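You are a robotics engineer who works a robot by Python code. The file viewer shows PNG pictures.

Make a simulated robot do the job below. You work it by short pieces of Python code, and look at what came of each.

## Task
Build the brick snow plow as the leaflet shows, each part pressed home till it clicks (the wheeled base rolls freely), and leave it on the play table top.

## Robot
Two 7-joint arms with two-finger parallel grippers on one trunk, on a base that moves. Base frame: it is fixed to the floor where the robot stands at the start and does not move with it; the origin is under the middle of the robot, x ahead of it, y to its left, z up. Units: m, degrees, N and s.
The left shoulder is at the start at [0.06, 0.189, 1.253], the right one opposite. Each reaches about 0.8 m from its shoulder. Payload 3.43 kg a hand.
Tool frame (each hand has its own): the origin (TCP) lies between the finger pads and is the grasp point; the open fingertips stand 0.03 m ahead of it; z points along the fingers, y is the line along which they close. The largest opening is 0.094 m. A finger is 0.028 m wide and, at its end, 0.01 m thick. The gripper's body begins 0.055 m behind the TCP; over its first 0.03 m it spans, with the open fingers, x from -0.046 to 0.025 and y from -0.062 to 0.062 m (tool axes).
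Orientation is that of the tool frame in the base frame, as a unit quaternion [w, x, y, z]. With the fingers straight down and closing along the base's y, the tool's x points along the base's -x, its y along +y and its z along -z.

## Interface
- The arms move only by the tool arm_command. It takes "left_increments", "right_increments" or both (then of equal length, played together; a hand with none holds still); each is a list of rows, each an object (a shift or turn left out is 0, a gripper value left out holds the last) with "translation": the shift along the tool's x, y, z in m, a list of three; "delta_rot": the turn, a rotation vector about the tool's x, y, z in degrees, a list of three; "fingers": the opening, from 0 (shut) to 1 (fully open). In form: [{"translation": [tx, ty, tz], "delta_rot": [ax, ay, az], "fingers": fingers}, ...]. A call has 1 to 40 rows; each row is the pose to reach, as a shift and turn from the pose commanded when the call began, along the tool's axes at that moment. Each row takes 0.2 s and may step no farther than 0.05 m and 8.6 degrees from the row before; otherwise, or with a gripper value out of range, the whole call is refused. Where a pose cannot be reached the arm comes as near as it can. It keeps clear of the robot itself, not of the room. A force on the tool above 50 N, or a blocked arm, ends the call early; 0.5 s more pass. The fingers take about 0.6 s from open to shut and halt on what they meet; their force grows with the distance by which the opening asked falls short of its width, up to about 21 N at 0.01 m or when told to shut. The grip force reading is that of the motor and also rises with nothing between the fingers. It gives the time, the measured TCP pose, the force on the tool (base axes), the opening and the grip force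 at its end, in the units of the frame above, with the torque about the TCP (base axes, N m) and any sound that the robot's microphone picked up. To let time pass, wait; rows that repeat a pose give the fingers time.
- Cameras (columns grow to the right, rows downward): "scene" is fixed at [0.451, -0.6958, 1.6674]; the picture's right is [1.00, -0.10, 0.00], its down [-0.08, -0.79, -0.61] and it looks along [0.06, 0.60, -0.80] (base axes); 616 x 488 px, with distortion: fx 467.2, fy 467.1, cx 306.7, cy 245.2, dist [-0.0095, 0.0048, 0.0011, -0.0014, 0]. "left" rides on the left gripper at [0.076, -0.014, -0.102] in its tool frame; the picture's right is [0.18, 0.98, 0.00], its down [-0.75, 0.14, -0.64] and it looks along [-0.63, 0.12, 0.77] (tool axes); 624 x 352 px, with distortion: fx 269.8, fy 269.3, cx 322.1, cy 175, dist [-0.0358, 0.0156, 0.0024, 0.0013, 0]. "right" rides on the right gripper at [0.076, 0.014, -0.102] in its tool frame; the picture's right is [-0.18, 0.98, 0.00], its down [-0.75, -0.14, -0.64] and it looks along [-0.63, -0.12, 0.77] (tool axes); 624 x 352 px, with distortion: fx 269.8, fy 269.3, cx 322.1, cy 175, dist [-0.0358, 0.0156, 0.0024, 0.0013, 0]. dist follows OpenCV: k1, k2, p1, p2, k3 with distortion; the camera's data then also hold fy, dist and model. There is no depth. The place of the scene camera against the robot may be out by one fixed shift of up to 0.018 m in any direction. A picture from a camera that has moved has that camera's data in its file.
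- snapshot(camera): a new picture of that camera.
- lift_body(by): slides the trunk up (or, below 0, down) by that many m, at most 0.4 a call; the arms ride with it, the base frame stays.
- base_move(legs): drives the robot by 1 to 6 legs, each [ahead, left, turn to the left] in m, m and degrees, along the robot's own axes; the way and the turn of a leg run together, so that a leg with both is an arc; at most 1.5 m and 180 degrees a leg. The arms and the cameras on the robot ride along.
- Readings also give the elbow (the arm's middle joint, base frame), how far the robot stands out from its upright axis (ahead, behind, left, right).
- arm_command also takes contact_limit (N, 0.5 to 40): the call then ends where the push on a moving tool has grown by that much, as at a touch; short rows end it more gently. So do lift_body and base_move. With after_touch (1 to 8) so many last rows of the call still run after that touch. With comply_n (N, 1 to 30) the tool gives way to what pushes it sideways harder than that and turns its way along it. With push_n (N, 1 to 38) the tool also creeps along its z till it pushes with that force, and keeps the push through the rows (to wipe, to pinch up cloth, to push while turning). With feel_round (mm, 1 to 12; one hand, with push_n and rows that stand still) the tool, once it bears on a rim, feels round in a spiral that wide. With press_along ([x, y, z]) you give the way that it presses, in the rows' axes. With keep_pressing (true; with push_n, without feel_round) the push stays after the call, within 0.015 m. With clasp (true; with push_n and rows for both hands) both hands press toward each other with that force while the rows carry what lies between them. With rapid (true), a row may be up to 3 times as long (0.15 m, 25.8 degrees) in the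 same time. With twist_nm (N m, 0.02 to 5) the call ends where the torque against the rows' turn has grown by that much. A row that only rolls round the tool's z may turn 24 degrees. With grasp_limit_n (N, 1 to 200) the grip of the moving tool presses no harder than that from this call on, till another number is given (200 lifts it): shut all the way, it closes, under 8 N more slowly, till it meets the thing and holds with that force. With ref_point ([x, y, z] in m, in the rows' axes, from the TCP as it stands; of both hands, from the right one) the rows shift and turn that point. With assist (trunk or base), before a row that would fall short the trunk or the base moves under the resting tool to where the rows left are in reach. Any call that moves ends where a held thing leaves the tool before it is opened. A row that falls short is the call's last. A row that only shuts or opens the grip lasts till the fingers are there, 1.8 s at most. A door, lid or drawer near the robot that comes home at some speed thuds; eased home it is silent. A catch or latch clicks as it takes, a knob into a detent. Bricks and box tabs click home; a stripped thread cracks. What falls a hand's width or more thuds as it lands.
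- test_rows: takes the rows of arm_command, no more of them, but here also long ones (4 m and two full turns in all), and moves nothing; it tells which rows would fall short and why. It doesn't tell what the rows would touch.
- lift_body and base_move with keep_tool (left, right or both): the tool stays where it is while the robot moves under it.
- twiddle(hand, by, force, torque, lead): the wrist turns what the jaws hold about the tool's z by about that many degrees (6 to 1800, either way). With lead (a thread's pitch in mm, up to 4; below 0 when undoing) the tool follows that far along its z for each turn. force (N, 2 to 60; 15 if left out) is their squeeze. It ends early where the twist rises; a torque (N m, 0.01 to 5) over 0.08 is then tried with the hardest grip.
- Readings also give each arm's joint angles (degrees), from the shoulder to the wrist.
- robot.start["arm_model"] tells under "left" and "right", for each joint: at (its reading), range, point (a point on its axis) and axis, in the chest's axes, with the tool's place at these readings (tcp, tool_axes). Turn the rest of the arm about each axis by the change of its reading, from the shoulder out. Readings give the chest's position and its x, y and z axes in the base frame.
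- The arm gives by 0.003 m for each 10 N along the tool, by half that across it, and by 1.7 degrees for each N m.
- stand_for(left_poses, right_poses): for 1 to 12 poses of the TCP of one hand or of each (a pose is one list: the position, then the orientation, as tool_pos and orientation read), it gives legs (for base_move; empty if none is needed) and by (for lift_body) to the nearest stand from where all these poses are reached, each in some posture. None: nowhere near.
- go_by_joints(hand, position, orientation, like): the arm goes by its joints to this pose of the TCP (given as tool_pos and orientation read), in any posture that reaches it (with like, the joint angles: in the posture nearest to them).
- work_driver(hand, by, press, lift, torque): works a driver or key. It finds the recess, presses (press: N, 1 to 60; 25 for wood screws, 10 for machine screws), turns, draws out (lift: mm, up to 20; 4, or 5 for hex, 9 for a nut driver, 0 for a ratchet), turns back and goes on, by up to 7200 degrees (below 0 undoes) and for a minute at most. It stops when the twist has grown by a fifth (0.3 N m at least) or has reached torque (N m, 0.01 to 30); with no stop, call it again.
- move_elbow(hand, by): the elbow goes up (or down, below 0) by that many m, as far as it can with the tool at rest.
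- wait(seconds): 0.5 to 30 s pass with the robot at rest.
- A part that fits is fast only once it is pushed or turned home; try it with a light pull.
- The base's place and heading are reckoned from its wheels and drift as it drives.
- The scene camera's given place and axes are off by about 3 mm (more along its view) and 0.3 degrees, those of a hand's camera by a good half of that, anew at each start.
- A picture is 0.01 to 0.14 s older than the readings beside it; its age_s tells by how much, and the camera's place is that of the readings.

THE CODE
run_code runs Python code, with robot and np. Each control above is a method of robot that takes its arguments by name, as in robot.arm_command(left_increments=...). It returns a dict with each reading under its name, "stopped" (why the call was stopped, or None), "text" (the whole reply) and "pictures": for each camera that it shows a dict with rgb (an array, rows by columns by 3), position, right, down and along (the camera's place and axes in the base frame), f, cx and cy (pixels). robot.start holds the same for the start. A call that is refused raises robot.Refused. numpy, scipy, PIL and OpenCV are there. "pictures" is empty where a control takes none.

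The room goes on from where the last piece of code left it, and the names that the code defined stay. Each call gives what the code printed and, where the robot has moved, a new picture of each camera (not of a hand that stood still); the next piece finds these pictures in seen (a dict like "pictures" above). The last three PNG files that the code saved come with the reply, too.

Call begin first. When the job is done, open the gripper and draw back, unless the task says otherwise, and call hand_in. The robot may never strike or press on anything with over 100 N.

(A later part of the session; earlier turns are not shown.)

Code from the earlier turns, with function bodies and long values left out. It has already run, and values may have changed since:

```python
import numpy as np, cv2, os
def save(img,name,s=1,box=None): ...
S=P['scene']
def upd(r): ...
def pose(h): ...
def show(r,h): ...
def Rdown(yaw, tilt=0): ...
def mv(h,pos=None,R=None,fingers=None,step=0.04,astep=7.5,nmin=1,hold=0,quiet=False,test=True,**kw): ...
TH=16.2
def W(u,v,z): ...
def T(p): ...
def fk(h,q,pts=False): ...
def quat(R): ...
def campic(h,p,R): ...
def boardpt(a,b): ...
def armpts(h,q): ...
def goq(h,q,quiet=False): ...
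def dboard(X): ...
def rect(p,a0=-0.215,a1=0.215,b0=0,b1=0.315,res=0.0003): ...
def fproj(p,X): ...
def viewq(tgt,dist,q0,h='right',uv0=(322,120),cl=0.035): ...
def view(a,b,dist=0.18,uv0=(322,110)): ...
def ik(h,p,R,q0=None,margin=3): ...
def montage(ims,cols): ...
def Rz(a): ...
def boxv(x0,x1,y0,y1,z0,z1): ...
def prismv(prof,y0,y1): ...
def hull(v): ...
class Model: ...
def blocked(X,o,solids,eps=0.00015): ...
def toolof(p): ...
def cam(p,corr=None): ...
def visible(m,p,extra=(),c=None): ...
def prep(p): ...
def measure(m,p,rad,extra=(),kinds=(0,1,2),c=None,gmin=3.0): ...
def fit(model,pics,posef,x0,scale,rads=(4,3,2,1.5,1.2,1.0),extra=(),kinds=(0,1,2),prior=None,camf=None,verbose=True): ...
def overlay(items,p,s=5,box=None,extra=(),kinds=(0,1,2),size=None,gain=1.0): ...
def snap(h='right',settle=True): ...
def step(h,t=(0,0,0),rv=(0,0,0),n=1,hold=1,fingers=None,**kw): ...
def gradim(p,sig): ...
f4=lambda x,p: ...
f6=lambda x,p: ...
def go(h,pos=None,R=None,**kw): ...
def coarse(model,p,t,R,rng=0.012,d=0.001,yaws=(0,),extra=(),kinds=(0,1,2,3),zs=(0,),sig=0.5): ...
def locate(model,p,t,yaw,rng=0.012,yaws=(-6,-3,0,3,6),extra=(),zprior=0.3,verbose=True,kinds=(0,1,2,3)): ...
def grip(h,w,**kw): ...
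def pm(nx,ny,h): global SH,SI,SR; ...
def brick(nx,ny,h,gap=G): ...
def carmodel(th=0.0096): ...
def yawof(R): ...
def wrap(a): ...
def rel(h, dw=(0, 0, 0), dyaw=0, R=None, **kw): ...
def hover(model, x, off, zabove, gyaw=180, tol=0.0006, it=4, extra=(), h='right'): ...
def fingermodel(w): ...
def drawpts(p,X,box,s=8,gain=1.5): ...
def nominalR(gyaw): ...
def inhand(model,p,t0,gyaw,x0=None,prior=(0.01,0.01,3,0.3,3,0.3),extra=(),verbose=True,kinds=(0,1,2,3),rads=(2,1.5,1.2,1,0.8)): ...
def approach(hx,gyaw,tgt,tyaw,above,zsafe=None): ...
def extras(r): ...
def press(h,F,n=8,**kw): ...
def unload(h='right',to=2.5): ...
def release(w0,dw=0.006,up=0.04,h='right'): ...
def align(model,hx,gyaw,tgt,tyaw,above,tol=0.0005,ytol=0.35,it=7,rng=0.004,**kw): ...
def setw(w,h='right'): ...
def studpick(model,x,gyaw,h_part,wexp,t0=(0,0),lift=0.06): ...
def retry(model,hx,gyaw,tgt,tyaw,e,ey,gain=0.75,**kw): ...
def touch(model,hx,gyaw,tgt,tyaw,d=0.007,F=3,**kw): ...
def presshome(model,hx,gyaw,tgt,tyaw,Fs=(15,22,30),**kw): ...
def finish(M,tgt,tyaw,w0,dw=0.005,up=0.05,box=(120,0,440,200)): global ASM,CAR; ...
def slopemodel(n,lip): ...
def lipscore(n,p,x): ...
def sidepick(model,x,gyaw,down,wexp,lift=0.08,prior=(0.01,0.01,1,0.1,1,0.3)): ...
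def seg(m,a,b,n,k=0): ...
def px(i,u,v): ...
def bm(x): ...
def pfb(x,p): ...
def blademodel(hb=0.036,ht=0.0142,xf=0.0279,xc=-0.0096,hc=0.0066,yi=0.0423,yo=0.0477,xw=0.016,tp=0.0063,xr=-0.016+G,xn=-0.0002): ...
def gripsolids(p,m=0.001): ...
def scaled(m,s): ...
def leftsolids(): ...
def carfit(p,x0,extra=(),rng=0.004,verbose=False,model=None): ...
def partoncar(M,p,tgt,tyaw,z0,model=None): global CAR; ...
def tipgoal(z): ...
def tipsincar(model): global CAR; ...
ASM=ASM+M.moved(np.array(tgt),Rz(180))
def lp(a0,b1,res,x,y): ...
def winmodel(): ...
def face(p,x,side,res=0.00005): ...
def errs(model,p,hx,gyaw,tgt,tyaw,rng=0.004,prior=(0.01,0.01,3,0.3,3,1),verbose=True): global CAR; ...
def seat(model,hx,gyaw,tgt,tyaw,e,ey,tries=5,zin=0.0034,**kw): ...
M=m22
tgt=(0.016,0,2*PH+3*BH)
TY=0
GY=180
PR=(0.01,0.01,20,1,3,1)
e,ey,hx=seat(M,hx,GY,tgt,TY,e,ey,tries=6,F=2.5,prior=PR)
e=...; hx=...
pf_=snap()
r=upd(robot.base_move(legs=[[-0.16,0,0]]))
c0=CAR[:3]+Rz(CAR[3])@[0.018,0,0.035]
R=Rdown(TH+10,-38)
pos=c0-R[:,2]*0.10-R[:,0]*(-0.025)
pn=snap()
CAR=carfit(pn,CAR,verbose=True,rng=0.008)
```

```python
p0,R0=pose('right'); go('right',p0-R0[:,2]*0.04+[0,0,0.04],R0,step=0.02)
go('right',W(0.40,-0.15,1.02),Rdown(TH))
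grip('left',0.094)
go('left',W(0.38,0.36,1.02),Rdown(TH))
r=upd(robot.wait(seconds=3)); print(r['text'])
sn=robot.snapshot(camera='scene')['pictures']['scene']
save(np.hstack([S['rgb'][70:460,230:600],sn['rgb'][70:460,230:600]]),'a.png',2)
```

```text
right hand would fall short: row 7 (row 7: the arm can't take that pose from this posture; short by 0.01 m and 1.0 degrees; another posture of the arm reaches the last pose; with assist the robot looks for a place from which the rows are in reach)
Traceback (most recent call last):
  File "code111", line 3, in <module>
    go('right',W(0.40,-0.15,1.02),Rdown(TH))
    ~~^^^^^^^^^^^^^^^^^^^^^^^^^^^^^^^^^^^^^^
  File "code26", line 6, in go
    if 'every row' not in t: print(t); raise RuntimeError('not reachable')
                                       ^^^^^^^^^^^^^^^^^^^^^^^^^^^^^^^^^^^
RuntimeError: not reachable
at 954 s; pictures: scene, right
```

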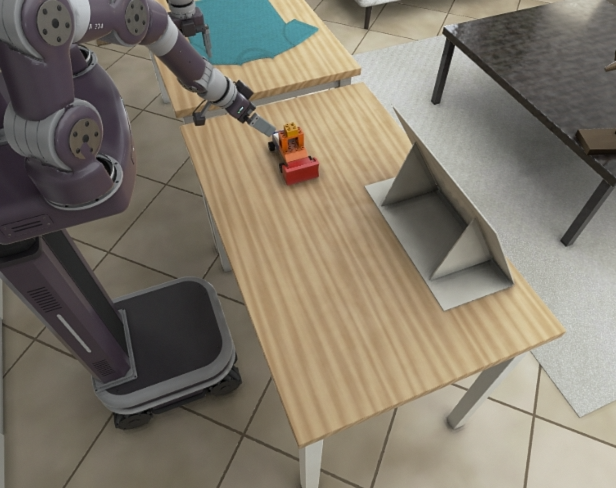

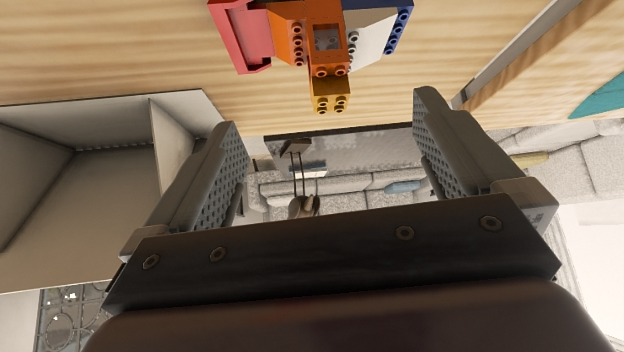

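```python
go('right',W(0.44,0.11,0.96),Rdown(TH))
go('right',W(0.42,-0.15,1.0),Rdown(TH))
grip('left',0.094)
go('left',W(0.38,0.38,1.02),Rdown(TH))
r=upd(robot.wait(seconds=3)); show(r,'left'); show(r,'right')
sn=robot.snapshot(camera='scene')['pictures']['scene']
save(np.hstack([S['rgb'][70:460,230:600],sn['rgb'][70:460,230:600]]),'a.png',2)
```

```text
left pos [0.2344 0.5905 0.9494] q [0.001, 0.599, 0.801, -0.003] F [-1.0, 0.1, -1.0] T [-0.02, -0.02, 0.0] w 0.0939 gf 0.0 stop None
left pos [0.2589 0.4685 1.0188] q [-0.001, -0.139, 0.99, 0.003] F [-0.3, -0.9, 0.2] T [0.0, -0.02, 0.0] w 0.0939 gf 0.1 stop None
right pos [ 0.4445 -0.027   1.0006] q [-0.002, -0.139, 0.99, 0.002] F [-1.0, -0.3, 0.0] T [0.0, -0.01, -0.02] w 0.0939 gf 0.1 stop None
at 965 s; pictures: scene, right, left, a.png
```

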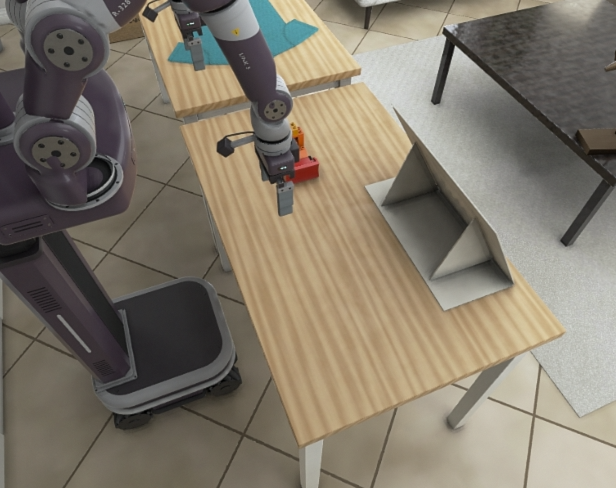

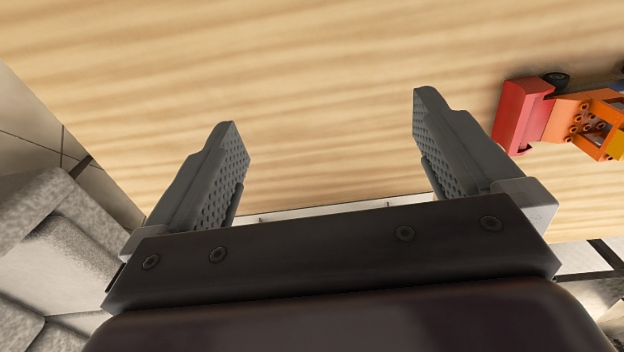

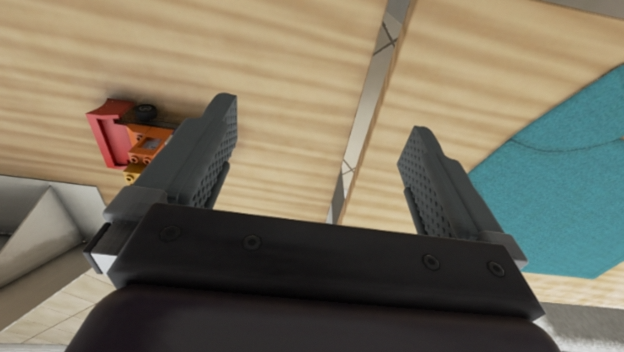

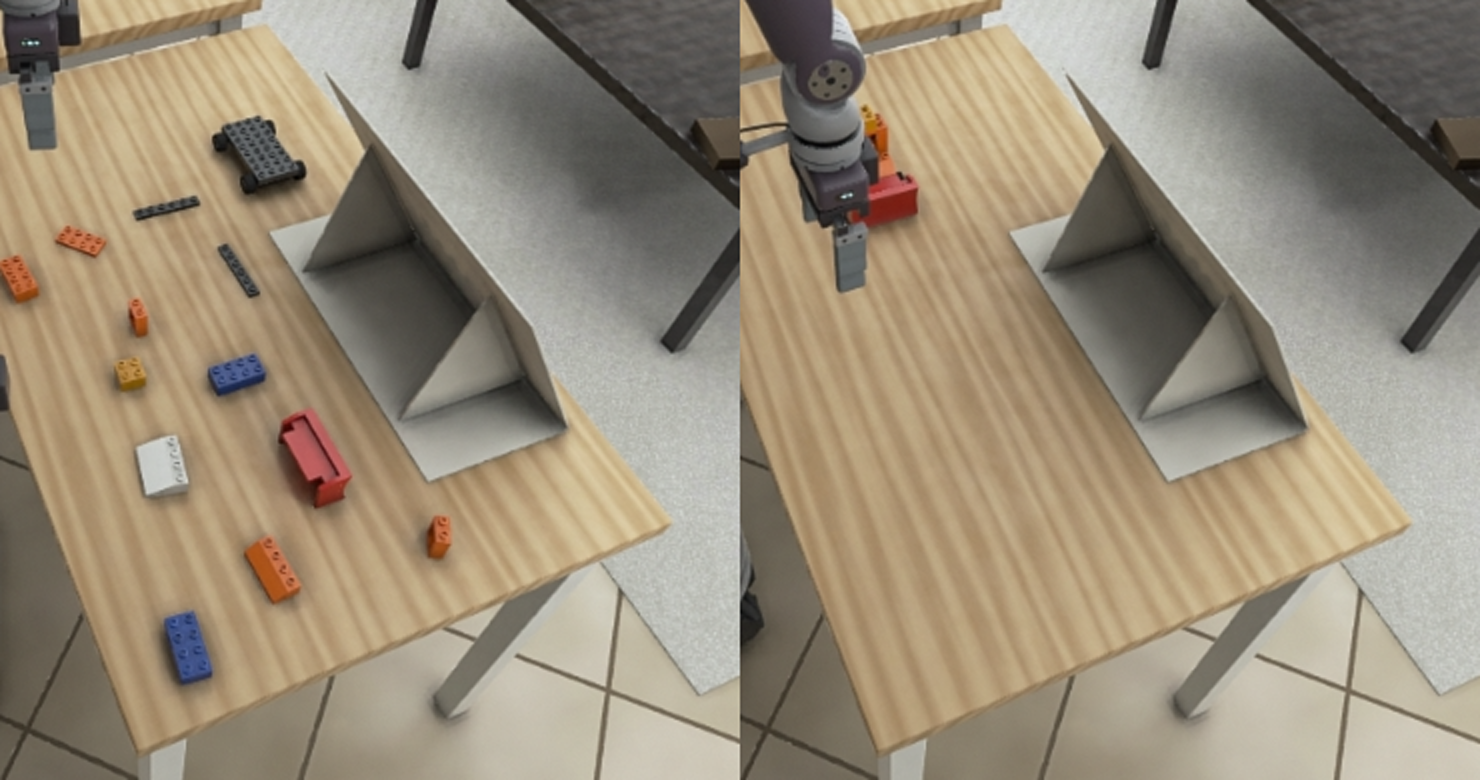

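Request:
hand_in()

```text
Handed in.
```

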